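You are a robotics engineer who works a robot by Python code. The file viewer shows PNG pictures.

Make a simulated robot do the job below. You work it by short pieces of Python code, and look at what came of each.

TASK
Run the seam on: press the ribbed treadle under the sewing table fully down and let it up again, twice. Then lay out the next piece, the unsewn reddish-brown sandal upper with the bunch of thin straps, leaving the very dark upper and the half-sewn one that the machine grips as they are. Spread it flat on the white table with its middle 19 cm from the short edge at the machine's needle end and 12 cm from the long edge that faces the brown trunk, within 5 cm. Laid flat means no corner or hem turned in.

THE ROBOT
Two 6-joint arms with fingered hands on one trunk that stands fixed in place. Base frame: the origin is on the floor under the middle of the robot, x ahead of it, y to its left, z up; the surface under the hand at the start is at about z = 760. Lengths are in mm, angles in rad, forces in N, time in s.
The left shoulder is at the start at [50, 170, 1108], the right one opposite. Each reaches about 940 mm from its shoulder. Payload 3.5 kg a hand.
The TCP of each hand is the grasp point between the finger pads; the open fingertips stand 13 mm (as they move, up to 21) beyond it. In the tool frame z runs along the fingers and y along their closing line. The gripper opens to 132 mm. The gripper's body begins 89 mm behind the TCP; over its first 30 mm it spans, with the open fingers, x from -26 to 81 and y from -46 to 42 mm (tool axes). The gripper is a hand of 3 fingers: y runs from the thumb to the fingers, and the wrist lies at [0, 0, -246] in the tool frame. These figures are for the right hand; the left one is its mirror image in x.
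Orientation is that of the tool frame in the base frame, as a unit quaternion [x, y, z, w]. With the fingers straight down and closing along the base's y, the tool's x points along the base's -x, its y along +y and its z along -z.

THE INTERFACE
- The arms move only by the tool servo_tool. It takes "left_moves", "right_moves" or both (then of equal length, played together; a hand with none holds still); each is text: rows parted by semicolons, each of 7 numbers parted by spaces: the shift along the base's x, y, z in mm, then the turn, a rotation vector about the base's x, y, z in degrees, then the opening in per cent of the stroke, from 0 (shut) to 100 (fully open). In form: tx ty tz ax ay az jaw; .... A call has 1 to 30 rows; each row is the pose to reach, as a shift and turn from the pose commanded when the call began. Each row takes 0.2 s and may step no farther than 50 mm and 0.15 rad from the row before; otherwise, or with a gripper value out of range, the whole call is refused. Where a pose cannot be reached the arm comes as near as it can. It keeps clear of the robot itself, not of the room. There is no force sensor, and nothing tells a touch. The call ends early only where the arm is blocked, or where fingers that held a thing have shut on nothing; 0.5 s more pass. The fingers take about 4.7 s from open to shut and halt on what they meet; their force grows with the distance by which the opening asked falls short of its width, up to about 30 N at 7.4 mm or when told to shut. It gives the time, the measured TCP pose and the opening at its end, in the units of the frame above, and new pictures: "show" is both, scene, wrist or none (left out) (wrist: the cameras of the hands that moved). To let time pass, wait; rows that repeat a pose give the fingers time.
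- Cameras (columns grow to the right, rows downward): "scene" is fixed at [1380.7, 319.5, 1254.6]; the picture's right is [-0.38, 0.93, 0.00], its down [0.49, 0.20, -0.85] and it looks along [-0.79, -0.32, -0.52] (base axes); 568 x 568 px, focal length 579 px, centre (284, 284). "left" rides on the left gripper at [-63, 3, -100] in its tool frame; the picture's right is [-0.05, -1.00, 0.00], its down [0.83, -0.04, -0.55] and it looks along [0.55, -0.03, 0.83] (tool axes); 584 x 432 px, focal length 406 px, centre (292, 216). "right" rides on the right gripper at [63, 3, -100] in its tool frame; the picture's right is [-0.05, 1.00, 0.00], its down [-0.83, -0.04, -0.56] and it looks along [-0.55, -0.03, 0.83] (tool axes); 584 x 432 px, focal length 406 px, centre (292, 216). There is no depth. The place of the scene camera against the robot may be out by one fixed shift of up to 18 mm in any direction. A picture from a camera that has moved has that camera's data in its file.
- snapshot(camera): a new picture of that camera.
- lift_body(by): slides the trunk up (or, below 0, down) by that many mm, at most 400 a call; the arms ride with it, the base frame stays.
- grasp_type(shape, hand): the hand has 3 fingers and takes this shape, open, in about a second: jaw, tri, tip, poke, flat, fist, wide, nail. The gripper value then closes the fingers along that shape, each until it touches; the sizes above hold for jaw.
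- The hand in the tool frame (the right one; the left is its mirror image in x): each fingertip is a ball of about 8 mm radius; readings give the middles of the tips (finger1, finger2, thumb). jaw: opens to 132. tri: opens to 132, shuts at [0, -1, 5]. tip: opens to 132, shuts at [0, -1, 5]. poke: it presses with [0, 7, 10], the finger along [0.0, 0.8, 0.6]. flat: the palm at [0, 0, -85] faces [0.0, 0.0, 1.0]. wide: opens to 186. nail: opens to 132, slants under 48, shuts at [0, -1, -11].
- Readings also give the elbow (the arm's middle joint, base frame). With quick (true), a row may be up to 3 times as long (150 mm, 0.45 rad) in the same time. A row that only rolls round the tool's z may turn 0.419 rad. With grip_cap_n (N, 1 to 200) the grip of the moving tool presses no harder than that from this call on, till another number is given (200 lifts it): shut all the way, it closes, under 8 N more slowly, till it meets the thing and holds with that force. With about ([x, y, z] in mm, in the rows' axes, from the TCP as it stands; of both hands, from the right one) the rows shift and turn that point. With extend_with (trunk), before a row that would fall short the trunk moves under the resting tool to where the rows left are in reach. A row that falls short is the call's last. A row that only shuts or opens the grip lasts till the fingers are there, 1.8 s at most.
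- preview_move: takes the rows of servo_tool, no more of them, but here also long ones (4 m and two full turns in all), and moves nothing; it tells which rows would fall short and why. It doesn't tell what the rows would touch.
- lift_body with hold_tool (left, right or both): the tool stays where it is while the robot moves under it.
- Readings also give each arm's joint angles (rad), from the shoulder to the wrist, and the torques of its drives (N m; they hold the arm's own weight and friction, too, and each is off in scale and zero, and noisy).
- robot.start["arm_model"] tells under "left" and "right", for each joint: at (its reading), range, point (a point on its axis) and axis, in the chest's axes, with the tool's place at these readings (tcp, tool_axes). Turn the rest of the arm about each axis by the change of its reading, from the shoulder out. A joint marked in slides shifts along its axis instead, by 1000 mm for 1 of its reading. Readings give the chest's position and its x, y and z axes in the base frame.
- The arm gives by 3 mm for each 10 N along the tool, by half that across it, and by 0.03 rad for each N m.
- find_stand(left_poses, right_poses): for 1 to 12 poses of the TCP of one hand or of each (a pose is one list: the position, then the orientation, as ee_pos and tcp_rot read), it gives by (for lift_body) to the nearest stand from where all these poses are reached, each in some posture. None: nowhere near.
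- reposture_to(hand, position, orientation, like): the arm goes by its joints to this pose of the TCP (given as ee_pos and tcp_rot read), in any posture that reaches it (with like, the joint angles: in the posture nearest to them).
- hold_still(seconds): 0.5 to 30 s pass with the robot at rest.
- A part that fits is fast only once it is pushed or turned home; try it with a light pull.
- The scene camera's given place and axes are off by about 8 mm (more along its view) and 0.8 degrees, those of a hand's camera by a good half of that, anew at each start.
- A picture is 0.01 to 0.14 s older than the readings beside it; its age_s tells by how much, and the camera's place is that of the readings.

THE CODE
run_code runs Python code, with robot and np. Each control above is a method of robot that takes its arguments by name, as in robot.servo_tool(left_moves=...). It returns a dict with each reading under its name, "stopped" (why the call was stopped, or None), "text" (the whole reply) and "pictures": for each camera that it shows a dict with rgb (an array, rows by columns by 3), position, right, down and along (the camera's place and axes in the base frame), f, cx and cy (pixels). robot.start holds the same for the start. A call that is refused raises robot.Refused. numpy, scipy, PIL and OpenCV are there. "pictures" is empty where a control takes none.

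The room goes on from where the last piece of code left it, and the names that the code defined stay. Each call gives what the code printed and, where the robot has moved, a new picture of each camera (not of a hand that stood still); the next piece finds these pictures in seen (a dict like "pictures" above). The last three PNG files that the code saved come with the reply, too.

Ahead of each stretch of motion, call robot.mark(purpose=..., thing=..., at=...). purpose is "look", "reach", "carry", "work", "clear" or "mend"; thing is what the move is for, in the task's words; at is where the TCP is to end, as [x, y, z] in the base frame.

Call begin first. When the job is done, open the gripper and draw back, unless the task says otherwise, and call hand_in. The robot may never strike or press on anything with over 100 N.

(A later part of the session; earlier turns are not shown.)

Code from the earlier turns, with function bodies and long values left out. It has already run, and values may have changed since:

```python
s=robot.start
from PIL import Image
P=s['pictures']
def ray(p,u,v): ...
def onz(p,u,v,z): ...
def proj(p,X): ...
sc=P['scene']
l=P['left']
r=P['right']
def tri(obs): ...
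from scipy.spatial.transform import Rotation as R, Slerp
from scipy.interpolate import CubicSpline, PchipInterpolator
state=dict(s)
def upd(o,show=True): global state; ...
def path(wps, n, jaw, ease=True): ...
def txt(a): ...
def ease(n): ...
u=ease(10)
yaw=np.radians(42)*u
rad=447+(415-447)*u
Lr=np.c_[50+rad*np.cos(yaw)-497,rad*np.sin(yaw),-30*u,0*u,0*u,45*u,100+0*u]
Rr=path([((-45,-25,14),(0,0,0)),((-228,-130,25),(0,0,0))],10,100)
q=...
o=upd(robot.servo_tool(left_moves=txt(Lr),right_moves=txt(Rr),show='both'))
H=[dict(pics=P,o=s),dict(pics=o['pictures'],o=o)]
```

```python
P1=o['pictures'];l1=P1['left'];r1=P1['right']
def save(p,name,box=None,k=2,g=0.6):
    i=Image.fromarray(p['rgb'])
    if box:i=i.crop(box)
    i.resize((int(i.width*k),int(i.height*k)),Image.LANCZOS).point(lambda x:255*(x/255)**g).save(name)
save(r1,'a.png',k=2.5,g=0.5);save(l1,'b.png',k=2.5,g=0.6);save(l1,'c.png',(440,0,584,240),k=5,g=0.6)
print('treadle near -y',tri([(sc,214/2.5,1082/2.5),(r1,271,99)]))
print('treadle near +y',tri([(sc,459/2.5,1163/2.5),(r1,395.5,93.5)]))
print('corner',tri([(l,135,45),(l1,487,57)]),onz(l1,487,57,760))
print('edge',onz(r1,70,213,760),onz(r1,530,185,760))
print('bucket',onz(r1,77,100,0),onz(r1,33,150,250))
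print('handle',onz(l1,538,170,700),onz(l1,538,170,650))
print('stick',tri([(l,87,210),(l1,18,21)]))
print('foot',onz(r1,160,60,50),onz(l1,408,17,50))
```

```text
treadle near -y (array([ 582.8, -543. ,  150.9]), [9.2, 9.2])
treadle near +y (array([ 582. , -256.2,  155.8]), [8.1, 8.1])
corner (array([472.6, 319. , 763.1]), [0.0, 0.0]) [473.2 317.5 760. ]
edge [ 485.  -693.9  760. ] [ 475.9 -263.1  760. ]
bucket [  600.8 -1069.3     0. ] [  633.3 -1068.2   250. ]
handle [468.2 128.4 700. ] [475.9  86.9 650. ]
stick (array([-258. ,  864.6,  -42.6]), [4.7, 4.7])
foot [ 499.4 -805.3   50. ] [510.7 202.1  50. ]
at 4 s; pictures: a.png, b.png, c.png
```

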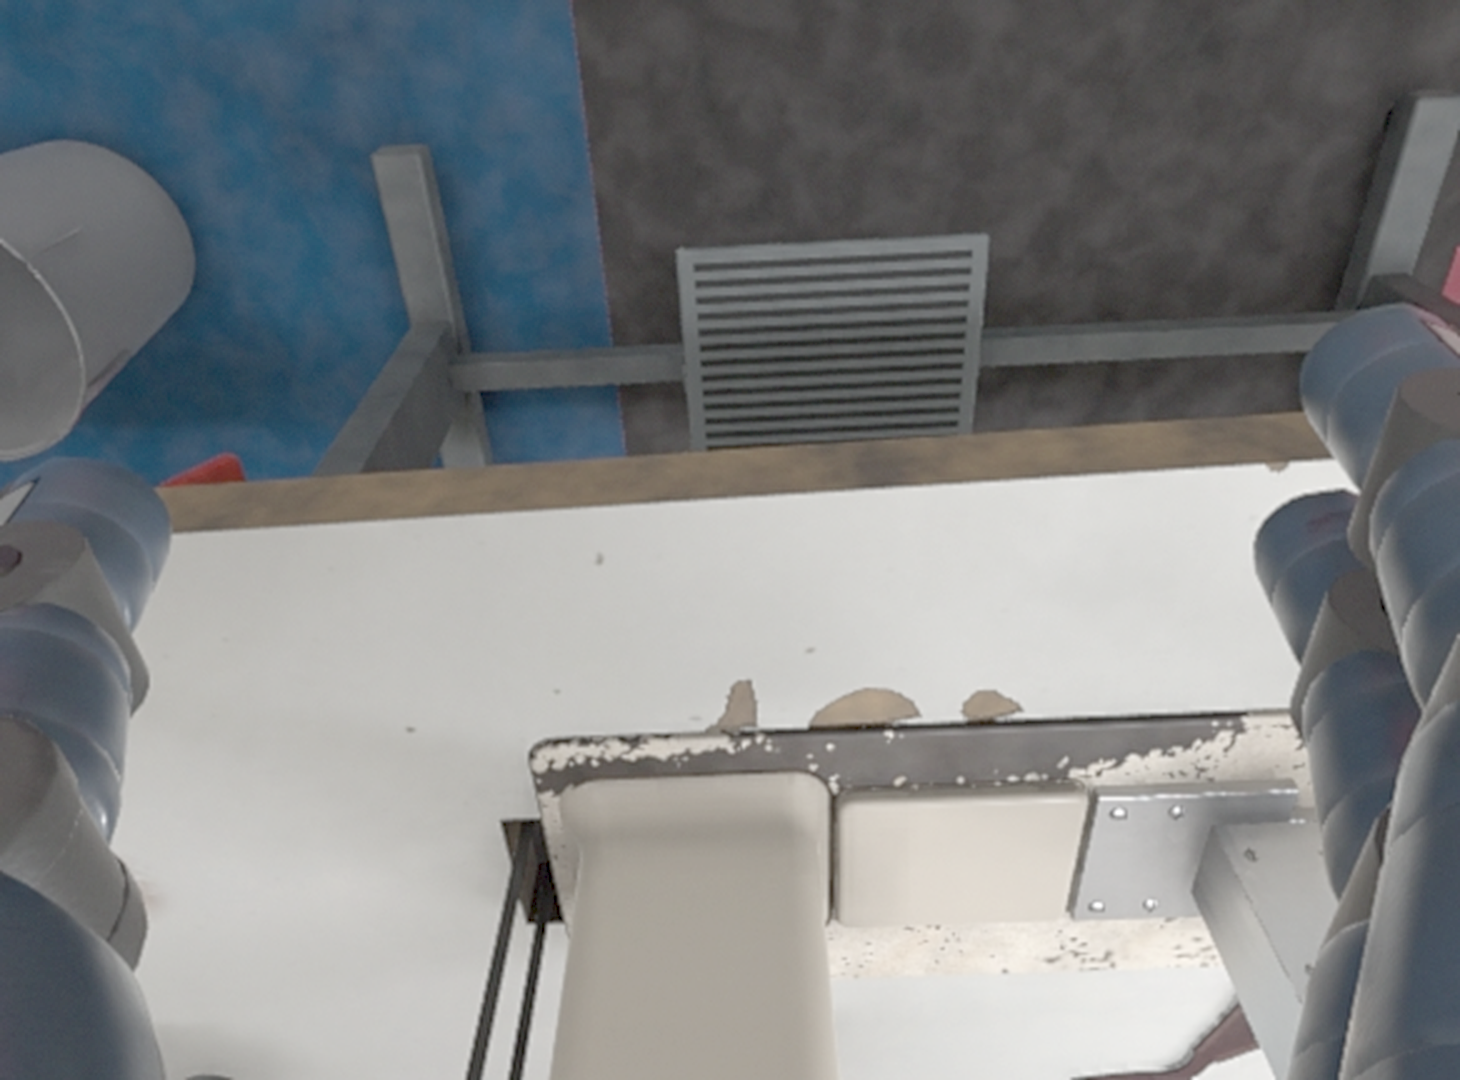

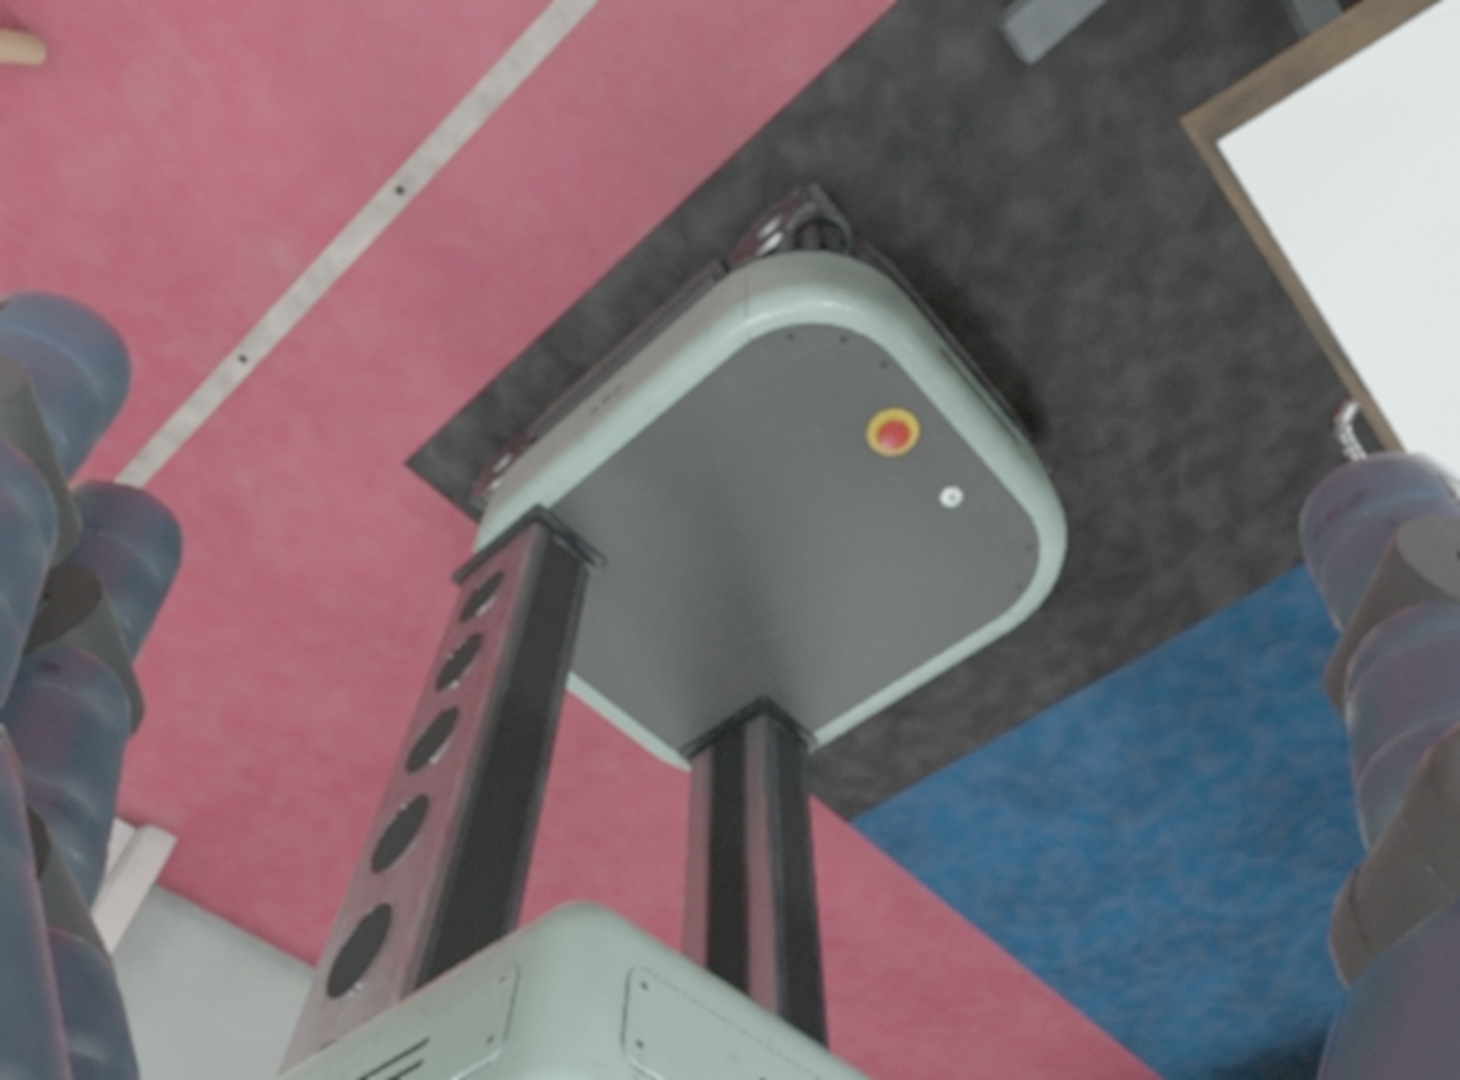

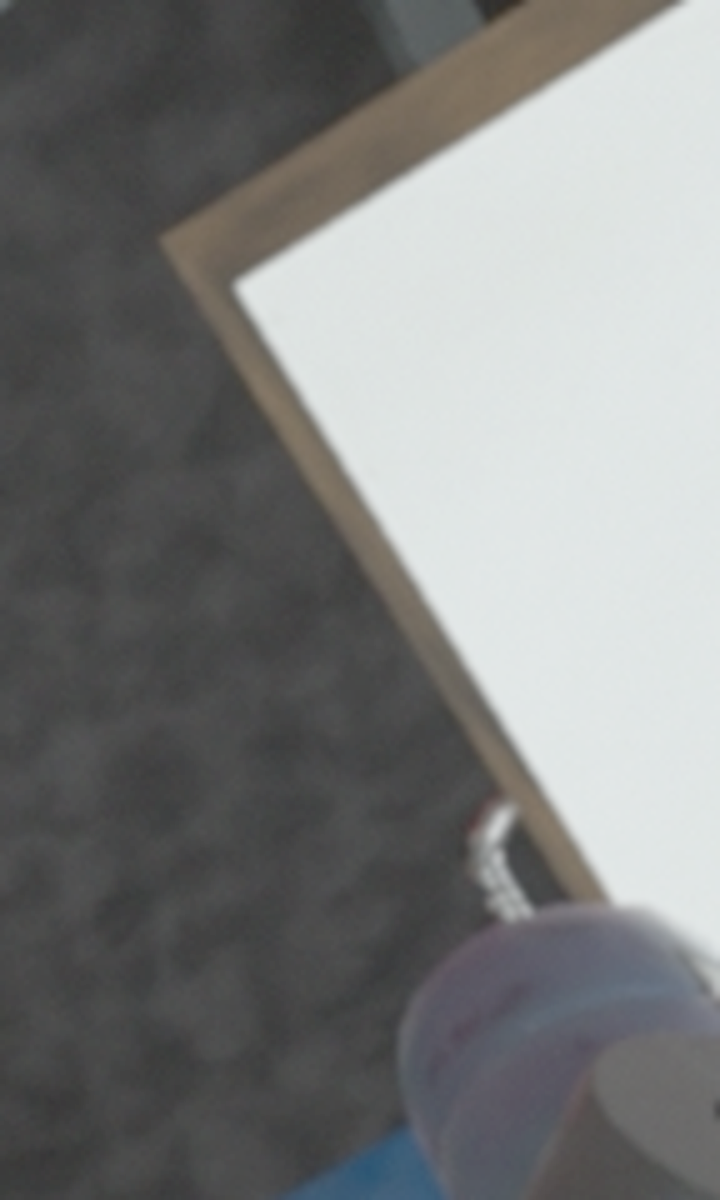

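```python
robot.mark(purpose='reach',thing='ribbed treadle',at=[346,-474,682])
o=upd(robot.lift_body(by=-300))
r2=robot.snapshot(camera='right')['pictures']['right'];l2=robot.snapshot(camera='left')['pictures']['left'];sc2=robot.snapshot(camera='scene')['pictures']['scene']
H.append(dict(pics=dict(right=r2,left=l2,scene=sc2),o=o))
save(r2,'a.png',k=2.5,g=0.6)
```

```text
stopped None clock 8.0
left [359.4, 446.9, 741.9] [-0.381, 0.925, 0.002, 0.001] 132.2 q [0.731, 1.974, 0.0, 0.03, -0.003, -1.972, 1.62] tau [-1.36, 9.1, 0.85, 9.41, -0.04, 0.2, -0.02]
right [345.4, -473.2, 683.4] [0.0, 1.0, 0.0, 0.0] 132.1 q [0.798, 1.843, 0.0, 0.021, 0.0, -1.841, -2.368] tau [-0.02, 8.75, -0.62, 4.6, -0.03, -0.07, 0.03]
[0.4, -1.1, 811.1] [-293.0, 417.0]
at 8 s; pictures: scene, right, left, a.png
```

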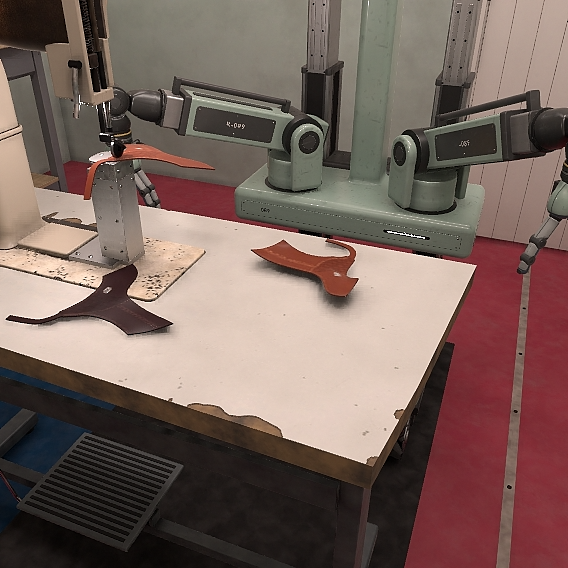

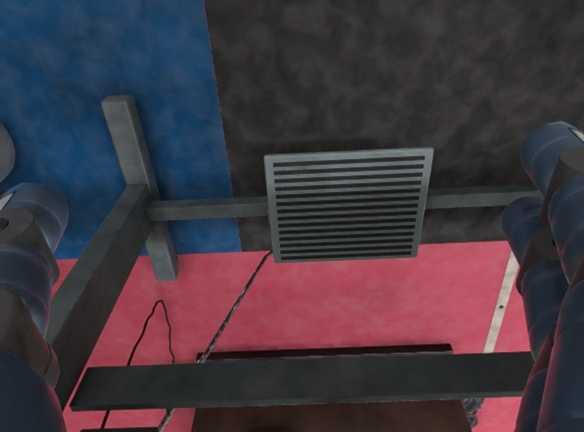

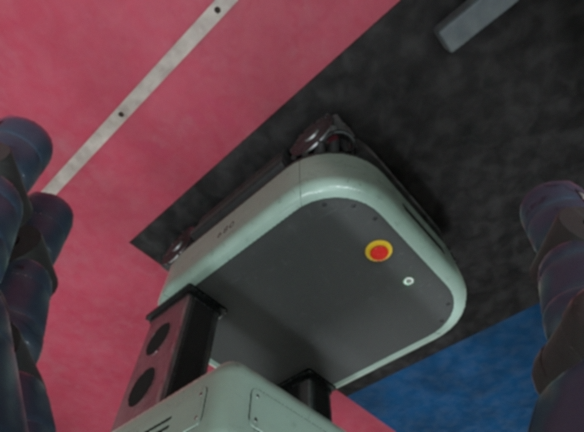

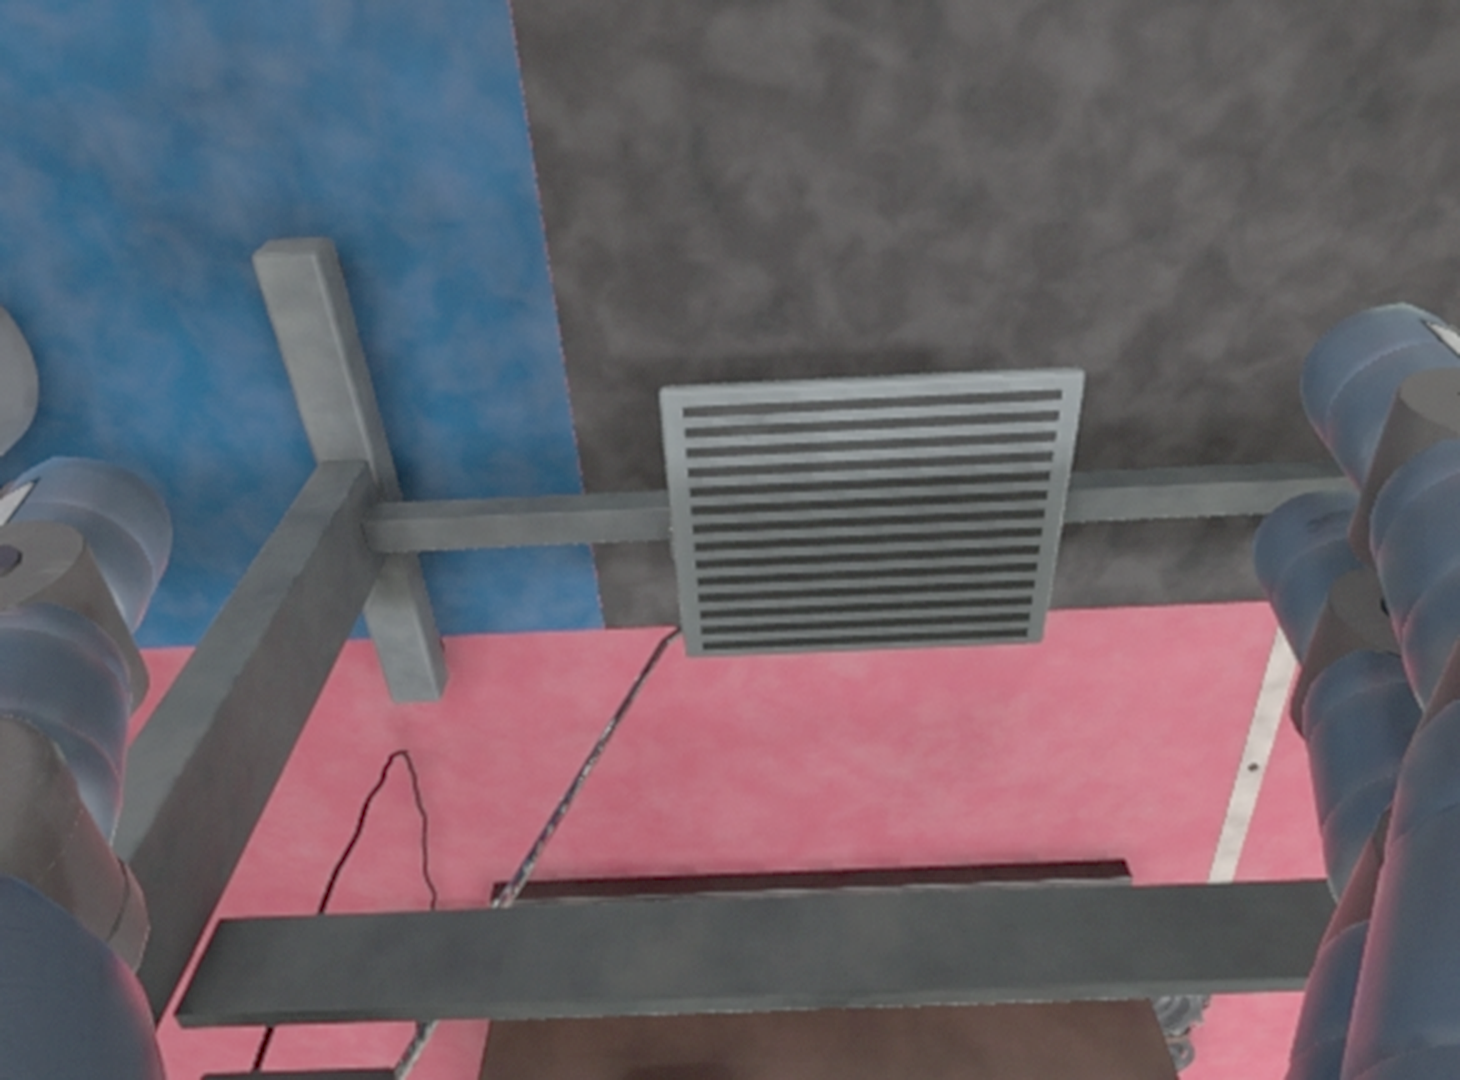

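```python
def line_y(obs):
    A=[];b=[]
    for p,u,v in obs:
        o_,d=ray(p,u,v);n=np.array([d[2],-d[0]]);n/=np.linalg.norm(n);A.append(n);b.append(n@o_[[0,2]])
    return np.linalg.lstsq(np.array(A),np.array(b),rcond=None)[0]
print('near-top',line_y([(r2,320,399),(sc,100,380+138/5)]))
print('far-top',line_y([(r2,320,403.5),(sc,100,380+168/5)]))
print('bottom~',line_y([(r2,320,357.5),(sc,100,380+275/5)]))
T={'n-':[(sc,214/2.5,1082/2.5),(r1,271,100),(r2,264,156)],'n+':[(sc,459/2.5,1163/2.5),(r1,395.5,94.5),(r2,433.6,149)],
 'f+':[(sc,320/2.5,1373/2.5),(r2,417,256.5)],'f-':[(sc,42/2.5,1265/2.5),(r2,274.5,262.5)]}
for k,v in T.items(): print(k,tri(v), tri(v[1:]) if len(v)>2 else '')
print('low bar',line_y([(r2,470,198),(sc,200,380+785/5)]))
save(sc2,'a.png',(80,40,568,290),k=3,g=0.7)
```

```text
near-top [762.6 482.6]
far-top [774.7 481.3]
bottom~ [770.3 414.5]
n- (array([ 582.3, -540.5,  150.2]), [11.6, 5.4, 6.3]) (array([ 583.3, -536.7,  138.4]), [0.1, 0.1])
n+ (array([ 581.2, -254.2,  156.1]), [10.2, 5.0, 5.5]) (array([ 583.9, -245.8,  141.5]), [0.2, 0.2])
f+ (array([ 816.9, -253.9,  150.7]), [5.9, 5.9]) 
f- (array([ 821.9, -543.3,  149.3]), [8.9, 8.9]) 
low bar [710.2 102.8]
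at 8 s; pictures: a.png
```

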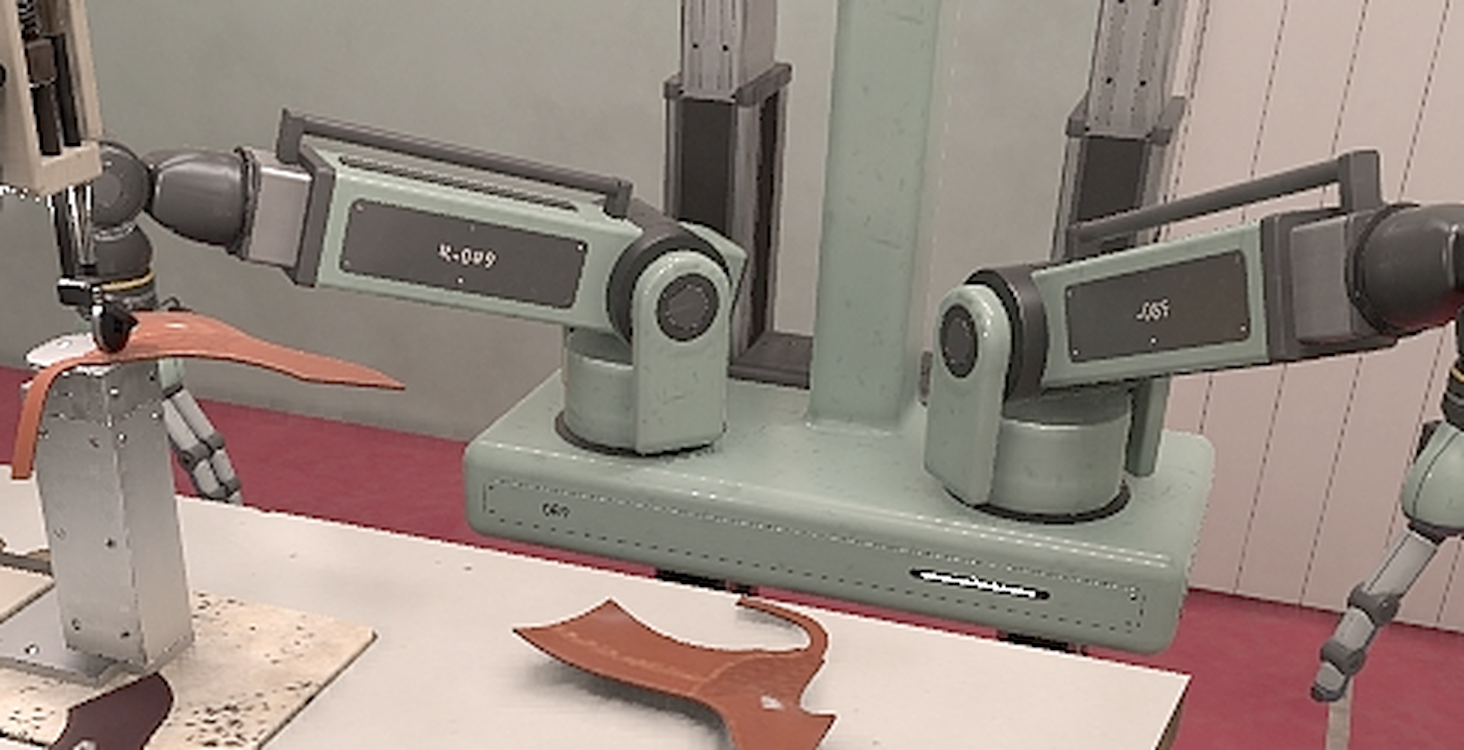

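```python
robot.mark(purpose='reach',thing='ribbed treadle',at=[346,-474,403])
o=upd(robot.lift_body(by=-280))
r3=robot.snapshot(camera='right')['pictures']['right'];l3=robot.snapshot(camera='left')['pictures']['left'];sc3=robot.snapshot(camera='scene')['pictures']['scene']
H.append(dict(pics=dict(right=r3,left=l3,scene=sc3),o=o))
save(r3,'a.png',k=2.5,g=0.6)
```

```text
stopped None clock 12.0
left [357.6, 447.2, 461.6] [-0.381, 0.925, 0.002, 0.001] 132.2 q [0.731, 1.977, 0.0, 0.031, -0.003, -1.974, 1.62] tau [-1.1, 9.22, 0.86, 9.31, -0.07, 0.21, -0.02]
right [346.9, -473.0, 404.5] [0.0, 1.0, 0.0, 0.0] 132.1 q [0.796, 1.845, 0.0, 0.021, 0.0, -1.845, -2.367] tau [-0.01, 9.07, -0.41, 4.8, -0.04, -0.08, 0.05]
[-0.1, 1.1, 531.7] [-13.0, 697.0]
at 12 s; pictures: scene, right, left, a.png
```

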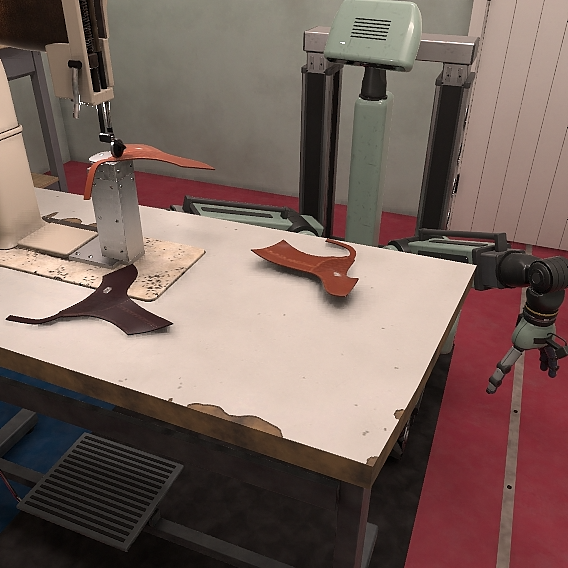

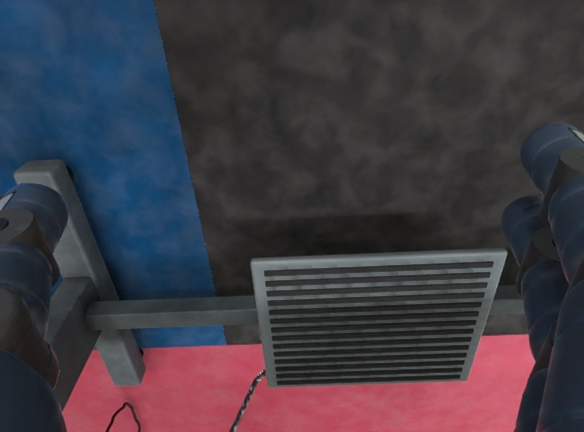

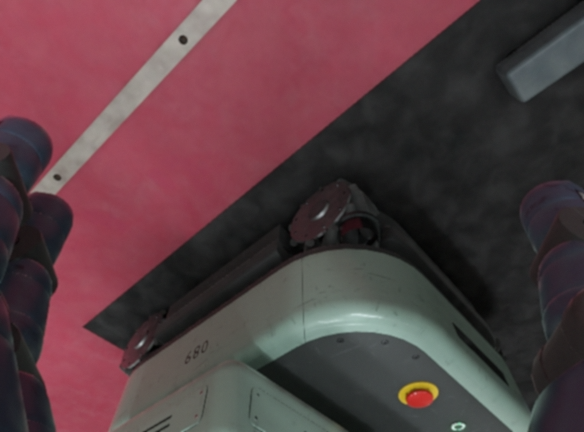

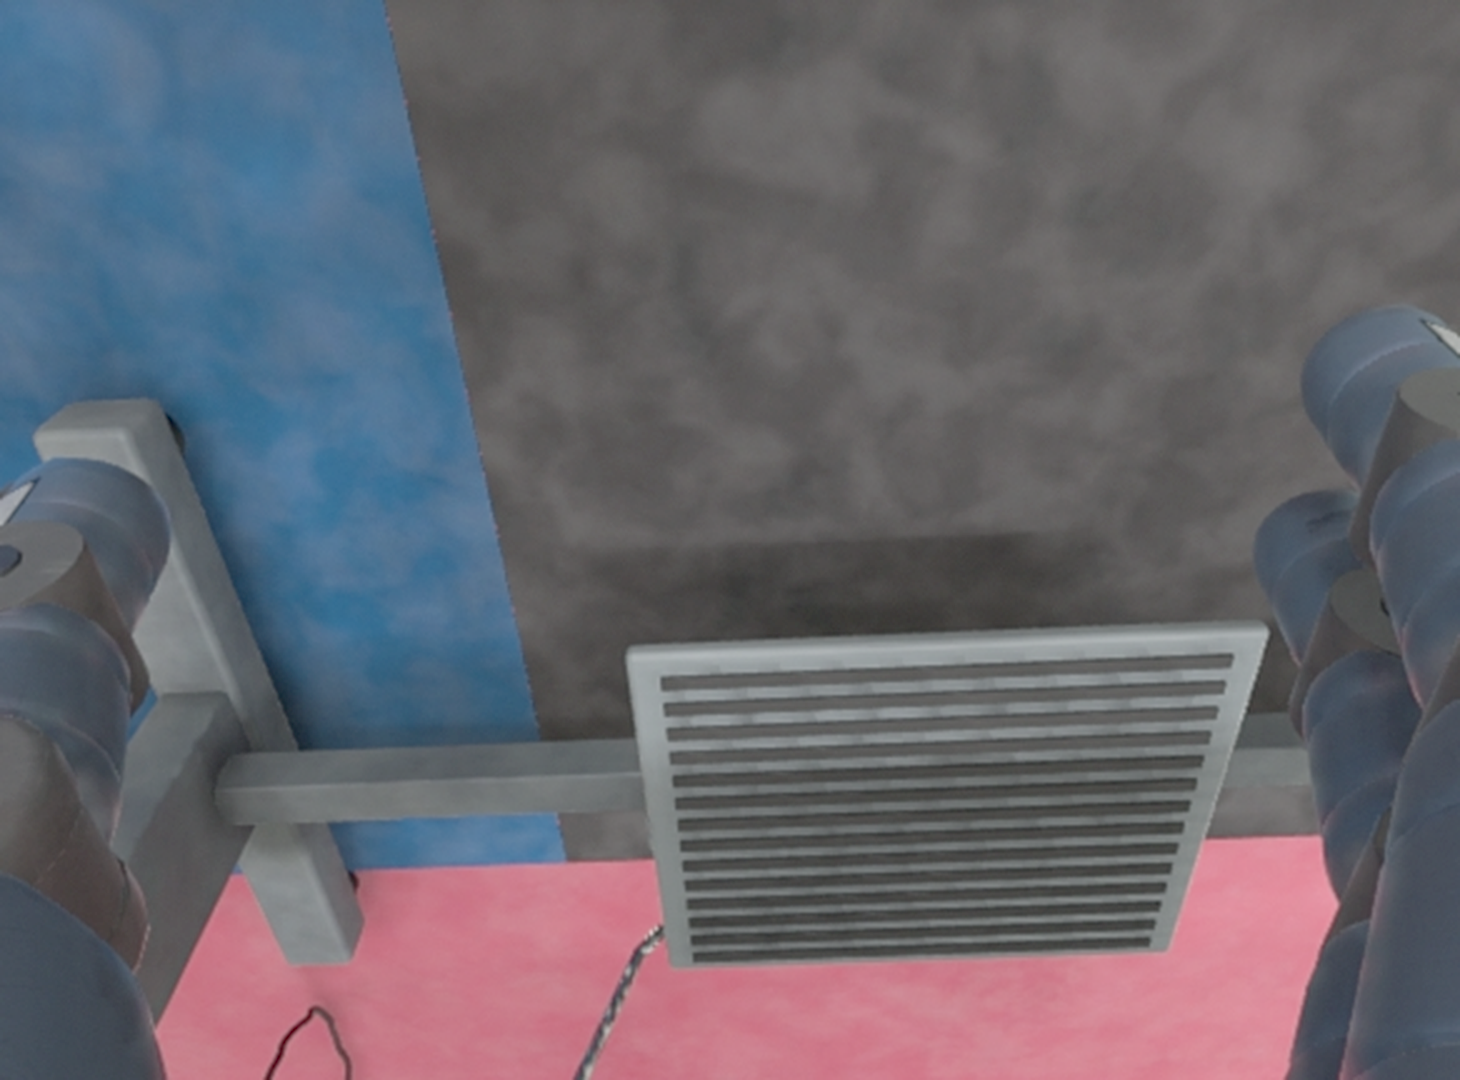

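```python
from scipy.optimize import least_squares
for p in (sc,sc2,sc3): p['cam']='s'
for p in (r,r1,r2,r3): p['cam']='r'
for p in (l,l1,l2,l3): p['cam']='l'
F={'n-':[(sc,214/2.5,1082/2.5),(r1,271,100.5),(r2,264,157),(r3,251.3,263.5)],
 'n+':[(sc,459/2.5,1163/2.5),(r1,395.5,95),(r2,433.6,150),(r3,507.3,253)],
 'f+':[(sc,320/2.5,1371/2.5),(r2,417,256.5),(r3,466.8,380.4)],'f-':[(sc,42/2.5,1263/2.5),(r2,274.5,262.5),(r3,268,387.2)],
 'corner':[(sc,1191/2.5,663/2.5),(l,135,45),(l1,487,57)],
 'strap':[(sc,230+770/8,210+243/8),(l,416.5,37)],
 'dstrap':[(sc,18/2.5,795/2.5),(r,345,349)],
 'hole':[(sc,101.2,154.6),(r,480,358.5)],
 'scr1':[(sc,77.6,253.6),(r,332.5,222),(r1,439,362.5)],
 'scr2':[(sc,90.8,256.4),(r,363,221),(r1,460,362)],
 'matc':[(sc,454.4,343.2),(l,245,241),(l1,162,185.5),(l2,130,243),(l3,83,327)],
 'dotA':[(l,166,76.5),(l1,160,76),(l2,217.5,9.5)],
 'dotB':[(l,176,171),(l1,97.3,143.5),(l2,121.5,114),(l3,183,39.5)],
 'estop':[(l,337.5,127.5),(l1,357.3,173),(l2,378.5,251.5),(l3,418,395)],
}
for k,v in F.items(): print(k,tri(v))
for uv in [(527.3,271.5),(524,308.3),(520.3,354),(515.6,411.3),(509.3,487)]: print(uv,onz(sc,*uv,2))
print(onz(r2,501,307,2),onz(l,184,245,2),onz(l,190,303,2),onz(l,195,351,2))
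save(sc3,'a.png',(448,280,568,410),k=8,g=0.7);save(sc,'b.png',(340,0,490,100),k=8,g=0.7);save(sc3,'c.png',(110,470,200,560),k=12,g=0.45)
```

```text
n- (array([ 583.1, -538.7,  150.3]), [12.8, 3.6, 4.2, 5.3])
n+ (array([ 580.8, -253.1,  155.4]), [11.4, 3.7, 3.3, 5.5])
f+ (array([ 815. , -252.5,  151.3]), [8.0, 3.9, 4.1])
f- (array([ 820.8, -540.4,  149.8]), [12.1, 6.5, 6.0])
corner (array([472.7, 312.5, 767. ]), [11.6, 5.0, 7.5])
strap (array([496.3,  49.7, 775.8]), [7.6, 7.6])
dstrap (array([ 890.8, -306.3,  769.4]), [6.4, 6.4])
hole (array([ 668.7, -272.4,  948.8]), [6.9, 6.9])
scr1 (array([ 708.2, -321. ,  780.5]), [10.0, 4.6, 5.4])
scr2 (array([ 707.6, -295.5,  780.7]), [8.8, 4.3, 4.6])
matc (array([-349.4,  294.6,   -1.2]), [32.4, 7.6, 10.5, 8.6, 9.4])
dotA (array([274.6, 467.9, 475.5]), [119.2, 144.1, 62.4])
dotB (array([365.3, 442.2, 831.5]), [161.4, 156.6, 58.6, 120.0])
estop (array([207. ,  51.1, 266.4]), [2.9, 2.4, 1.0, 2.7])
(527.3, 271.5) [-988.3  479.6    2. ]
(524, 308.3) [-685.7  480.4    2. ]
(520.3, 354) [-383.1  482.4    2. ]
(515.6, 411.3) [-84.3 484.3   2. ]
(509.3, 487) [216.7 485.9   2. ]
[1127.2   51.5    2. ] [-368.5  520.1    2. ] [-665.4  524.3    2. ] [-966.2  528.4    2. ]
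at 12 s; pictures: a.png, b.png, c.png
```

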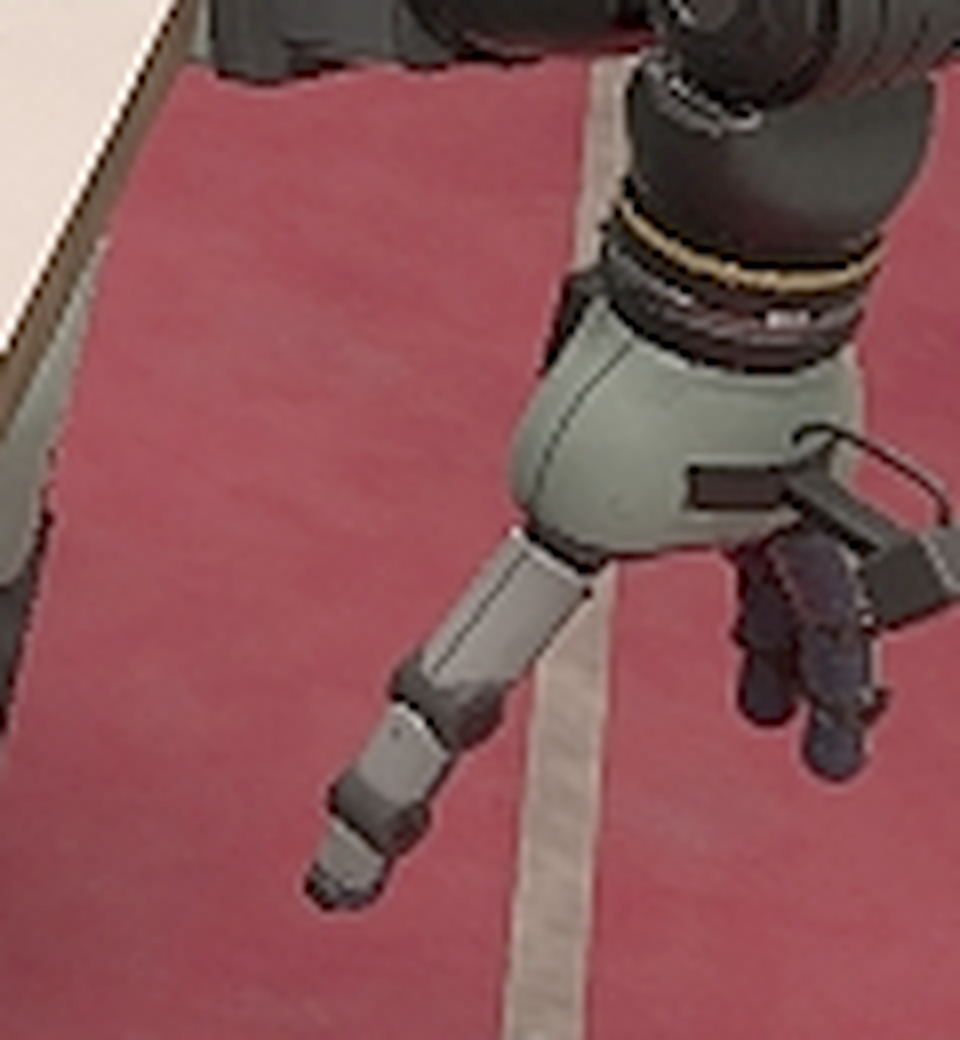

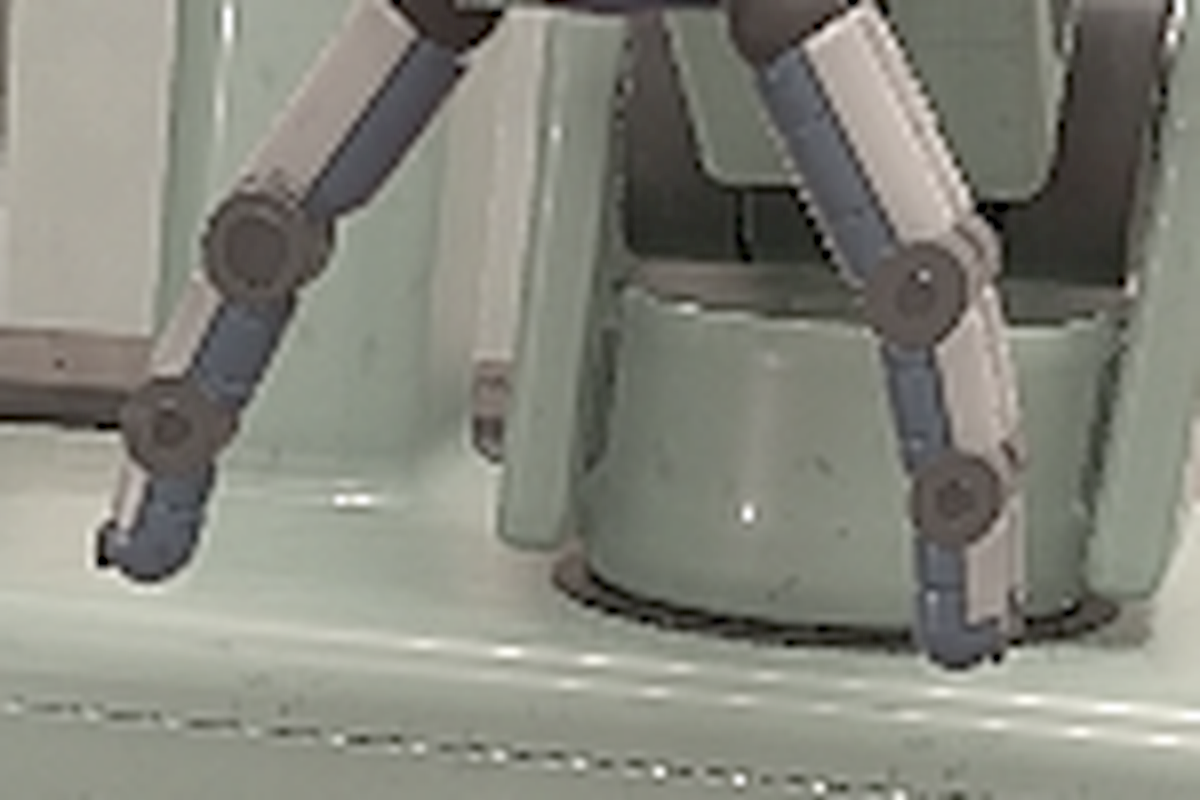

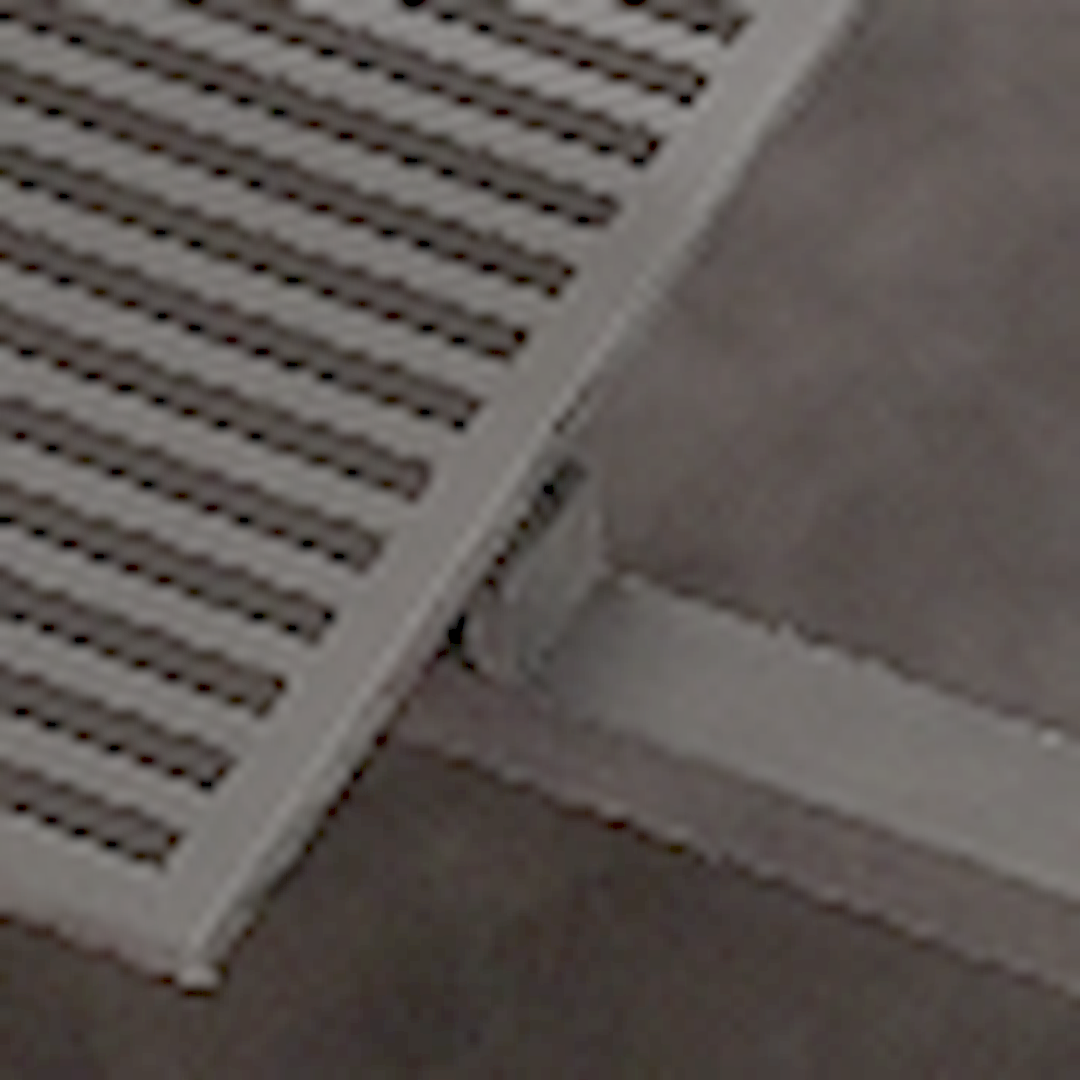

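```python
def tips(o,h):
    return np.array(o[h+'_ee_pos'])+R.from_quat(o[h+'_tcp_rot']).apply(np.array(o[h+'_fingertips']))
F['dotA']=[(sc,509.3,487),(l,166,76.5),(l3,183,39.5)]
F['dotB']=[(sc,515.6,411.3),(l,176,171),(l1,160,76),(l2,121.5,114),(l3,58,177)]
F['dotC']=[(sc,520.3,354),(l,184,245),(l1,97.3,143.5)]
F['dotA'].append((l2,217.5,9.5))
for k in('dotA','dotB','dotC'):print(k,[onz(*x,2) for x in F[k]])
t0=tips(s,'left');t3=tips(H[3]['o'],'left');t0r=tips(s,'right')
K=[(t0[2],sc,340+152/8,543/8),(t0[0],sc,340+957/8,630/8),(t3[2],sc3,448+345/8,280+880/8),(t3[0],sc3,448+833/8,280+752/8),(t3[1],sc3,448+768/8,280+698/8),
   (t0r[2],sc,298/5,592/5),(t0r[1],sc,637/5,655/5),(t0r[0],sc,678/5,637/5)]
def corr(p,c):
    i={'s':0,'r':6,'l':12}[p['cam']]
    M=np.array([p['right'],p['down'],p['along']]).T
    M2=M@R.from_rotvec(c[i+3:i+6]).as_matrix()
    q=dict(p);q['position']=p['position']+M@c[i:i+3];q['right'],q['down'],q['along']=M2.T
    return q
ZP={'dotA':(2,2),'dotB':(2,2),'dotC':(2,2),'matc':(2,2),'corner':(760,5)}
def BA():
    global C,X
    names=list(F)
    x0=np.r_[np.zeros(18),np.concatenate([tri(F[k])[0] for k in names])]
    sig=np.array([12,12,14,.012,.012,.012]+[3,3,4,.007,.007,.007]*2)
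    def res(x):
        c=x[:18];out=list(c/sig);cache={}
        def cc(p):
            if id(p) not in cache: cache[id(p)]=corr(p,c)
            return cache[id(p)]
        for i,k in enumerate(names):
            Xk=x[18+3*i:21+3*i]
            for p,u,v in F[k]:
                dist=np.linalg.norm(Xk-p['position']); sg=0.7 if p['cam']=='s' else np.hypot(0.8,0.8*406/dist)
                out+=list((proj(cc(p),Xk)-[u,v])/sg)
            if k in ZP: out.append((Xk[2]-ZP[k][0])/ZP[k][1])
        for Xk,p,u,v in K: out+=list((proj(cc(p),Xk)-[u,v])/1.0)
        return np.array(out)
    so=least_squares(res,x0,loss='soft_l1',x_scale=np.r_[sig,np.full(len(x0)-18,5)])
    C=so.x[:18];X={k:so.x[18+3*i:21+3*i] for i,k in enumerate(names)}
    print('rms',np.sqrt(np.mean(so.fun**2)))
    for i in(0,6,12):print(C[i:i+3],np.degrees(C[i+3:i+6]).round(2).tolist())
    for k in names: print(k,X[k],[round(float(np.linalg.norm(proj(corr(p,C),X[k])-[u,v])),1) for p,u,v in F[k]])
BA()
S=corr(sc,C)
print('beam',line_y([(corr(r2,C),320,399),(S,100,380+138/5)]),line_y([(corr(r2,C),320,357.5),(S,100,380+275/5)]),'bar',line_y([(corr(r2,C),470,201),(S,200,380+785/5)]))
for n,(u,v) in dict(cornerNear=(1191,663),cornerFar=(930,1165),farL=(0,868),nearL=(90,470)).items(): print(n,onz(S,u/2.5,v/2.5,760))
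```

```text
dotA [array([216.7, 485.9,   2. ]), array([232.8, 513.2,   2. ]), array([227.3, 516.6,   2. ]), array([229.6, 517.9,   2. ])]
dotB [array([-84.3, 484.3,   2. ]), array([-66.3, 517. ,   2. ]), array([-69.7, 522.3,   2. ]), array([-71.8, 521. ,   2. ]), array([-73.7, 519.5,   2. ])]
dotC [array([-383.1,  482.4,    2. ]), array([-368.5,  520.1,    2. ]), array([-370.4,  526.3,    2. ])]
rms 0.42700706003339034
[-1.4  3.5  4.1] [-0.29, 0.95, 0.03]
[ 3.4 -0.3  2.5] [0.09, 0.28, 0.06]
[ 0.2 -0.8  7.4] [-0.28, 0.01, -0.09]
n- [ 581.5 -527.9  146. ] [1.1, 0.1, 0.8, 0.9]
n+ [ 581.8 -240.9  147.2] [0.2, 0.6, 0.3, 0.4]
f+ [ 814.8 -241.4  146.9] [0.8, 0.1, 0.8]
f- [ 816.2 -528.7  147.1] [0.2, 0.6, 0.3]
corner [468.2 317.1 760.8] [0.3, 0.5, 0.3]
strap [489.7  56.6 766.9] [0.1, 0.1]
dstrap [ 888.1 -296.6  764.3] [0.1, 0.2]
hole [ 670.4 -260.7  941.7] [0.2, 0.3]
scr1 [ 708.2 -311.8  774.9] [0.4, 0.4, 1.0]
scr2 [ 708.2 -286.   775. ] [0.1, 0.5, 0.2]
matc [-348.1  298.8    1.9] [0.2, 0.6, 0.6, 0.5, 0.7]
dotA [225.  511.9   2.1] [0.1, 0.2, 0.2, 0.4]
dotB [-74.2 514.7   2. ] [0.1, 0.2, 0.2, 0.2, 0.3]
estop [203.4  49.4 265.1] [0.2, 0.4, 0.2, 0.2]
dotC [-374.7  518.1    1.6] [0.6, 0.5, 0.3]
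beam [761.9 480.7] [769.2 413.1] bar [713.1 107.5]
cornerNear [467.3 316.8 760. ]
cornerFar [952.2 256.  760. ]
farL [ 940.6 -260.9  760. ]
nearL [ 481.9 -602.1  760. ]
at 12 s; pictures: none, as the robot has not moved
```

```python
robot.mark(purpose='reach',thing='ribbed treadle',at=[798,-345,180])
o=upd(robot.grasp_type(shape='fist',hand='right'))
print(o['right_fingertips'],o['right_width'])
p0=np.array(o['right_ee_pos'])
Rr=path([(np.array([560,-410,290])-p0,(0,-16,0)),(np.array([745,-358,215])-p0,(0,-28,0)),(np.array([798,-345,180])-p0,(0,-30,0))],17,100)
print(np.linalg.norm(np.diff(Rr[:,:3],axis=0),axis=1))
print(robot.preview_move(right_moves=txt(Rr)+'; %f %f %f 0 -30 0 100'%tuple(np.array([800,-345,95])-p0))['text'])
```

```text
stopped None clock 13.6
left [358.3, 448.4, 461.5] [-0.381, 0.925, 0.002, 0.001] 132.2 q [0.731, 1.976, 0.0, 0.03, -0.003, -1.972, 1.62] tau [-1.35, 9.77, 0.87, 9.61, -0.04, 0.13, -0.01]
right [346.4, -473.5, 403.0] [0.0, 1.0, 0.0, 0.0] 0.0 q [0.796, 1.843, 0.0, 0.021, 0.0, -1.843, -2.367] tau [-0.12, 9.22, -0.59, 4.77, -0.02, -0.09, 0.02]
[-0.1, 1.1, 531.7] [-13.0, 697.0]
[[12.1, -33.8, -75.6], [-11.8, -33.9, -75.5], [0.0, 5.8, -5.2]] 0.0
[19.3 24.7 29.6 33.9 37.3 39.8 41.3 41.9 41.7 40.1 37.4 33.6 29.2 24.6
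 19.4 13.7]
every row is in reach
right fingertips at the last pose, as now bent (base frame): [[752.0, -379.0, 154.0], [772.0, -379.0, 166.0], [797.0, -340.0, 99.0]]
at 14 s; pictures: scene, right
```

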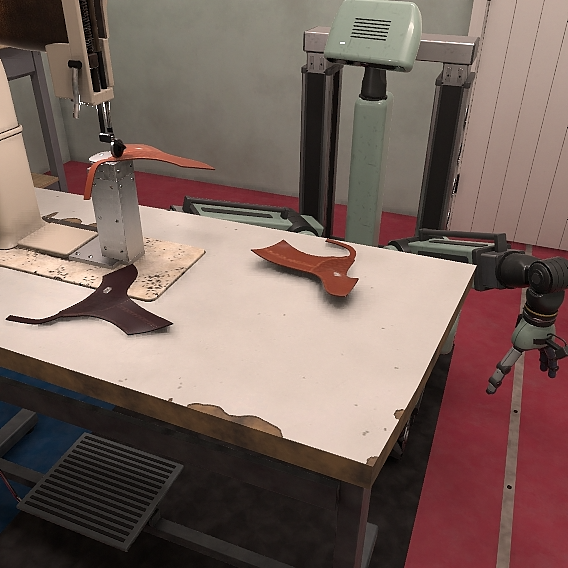

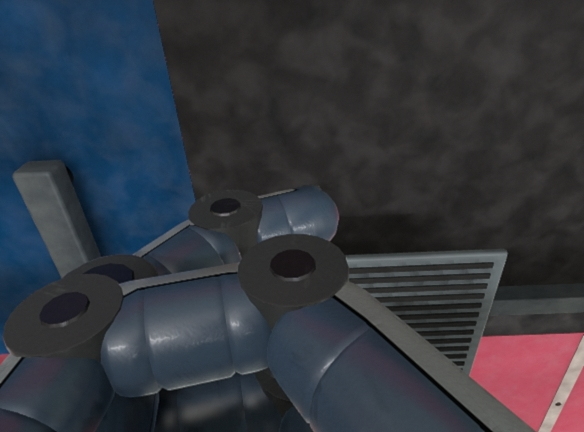

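```python
def rv(Rm): return np.degrees(Rm.as_rotvec())
def Ry(a): return R.from_euler('y',a,degrees=True)
def Rz(a): return R.from_euler('z',a,degrees=True)
def Rx(a): return R.from_euler('x',a,degrees=True)
hover=np.array([810,-345,172.])
Rr=path([(np.array([560,-410,290])-p0,rv(Ry(-17)*Rz(-45))),(np.array([750,-358,210])-p0,rv(Ry(-29)*Rz(-80))),(hover-p0,rv(Ry(-31)*Rz(-90)))],18,0)
Rin=Rr.copy();pin=p0.copy()
pv=robot.preview_move(right_moves=txt(Rr)+'; '+txt([np.r_[np.array([812,-345,100])-p0,Rr[-1,3:]]]))['text'];print(pv)
if 'every row' in pv:
    robot.mark(purpose='reach',thing='ribbed treadle',at=hover.tolist())
    o=upd(robot.servo_tool(right_moves=txt(Rr),show='both'))
    cmdR=hover.copy();o_hover=o
    save(o['pictures']['scene'],'a.png',(0,380,300,568),k=4,g=0.5)
```

```text
every row is in reach
right fingertips at the last pose, as now bent (base frame): [[744.0, -333.0, 147.0], [744.0, -357.0, 147.0], [814.0, -345.0, 106.0]]
stopped None clock 17.7
left [358.4, 448.5, 461.2] [-0.381, 0.925, 0.002, 0.001] 132.2 q [0.731, 1.974, 0.0, 0.03, -0.003, -1.972, 1.62] tau [-1.46, 9.79, 0.8, 9.7, -0.06, 0.15, -0.01]
right [810.8, -344.1, 171.4] [0.681, 0.682, 0.188, 0.189] 0.0 q [0.269, 1.349, 0.0, 0.253, 0.183, -0.833, -0.356] tau [-0.55, 15.12, -0.61, -7.4, 0.09, 0.39, 0.07]
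[-0.0, 1.1, 531.7] [-13.0, 697.0]
at 18 s; pictures: scene, right, a.png
```

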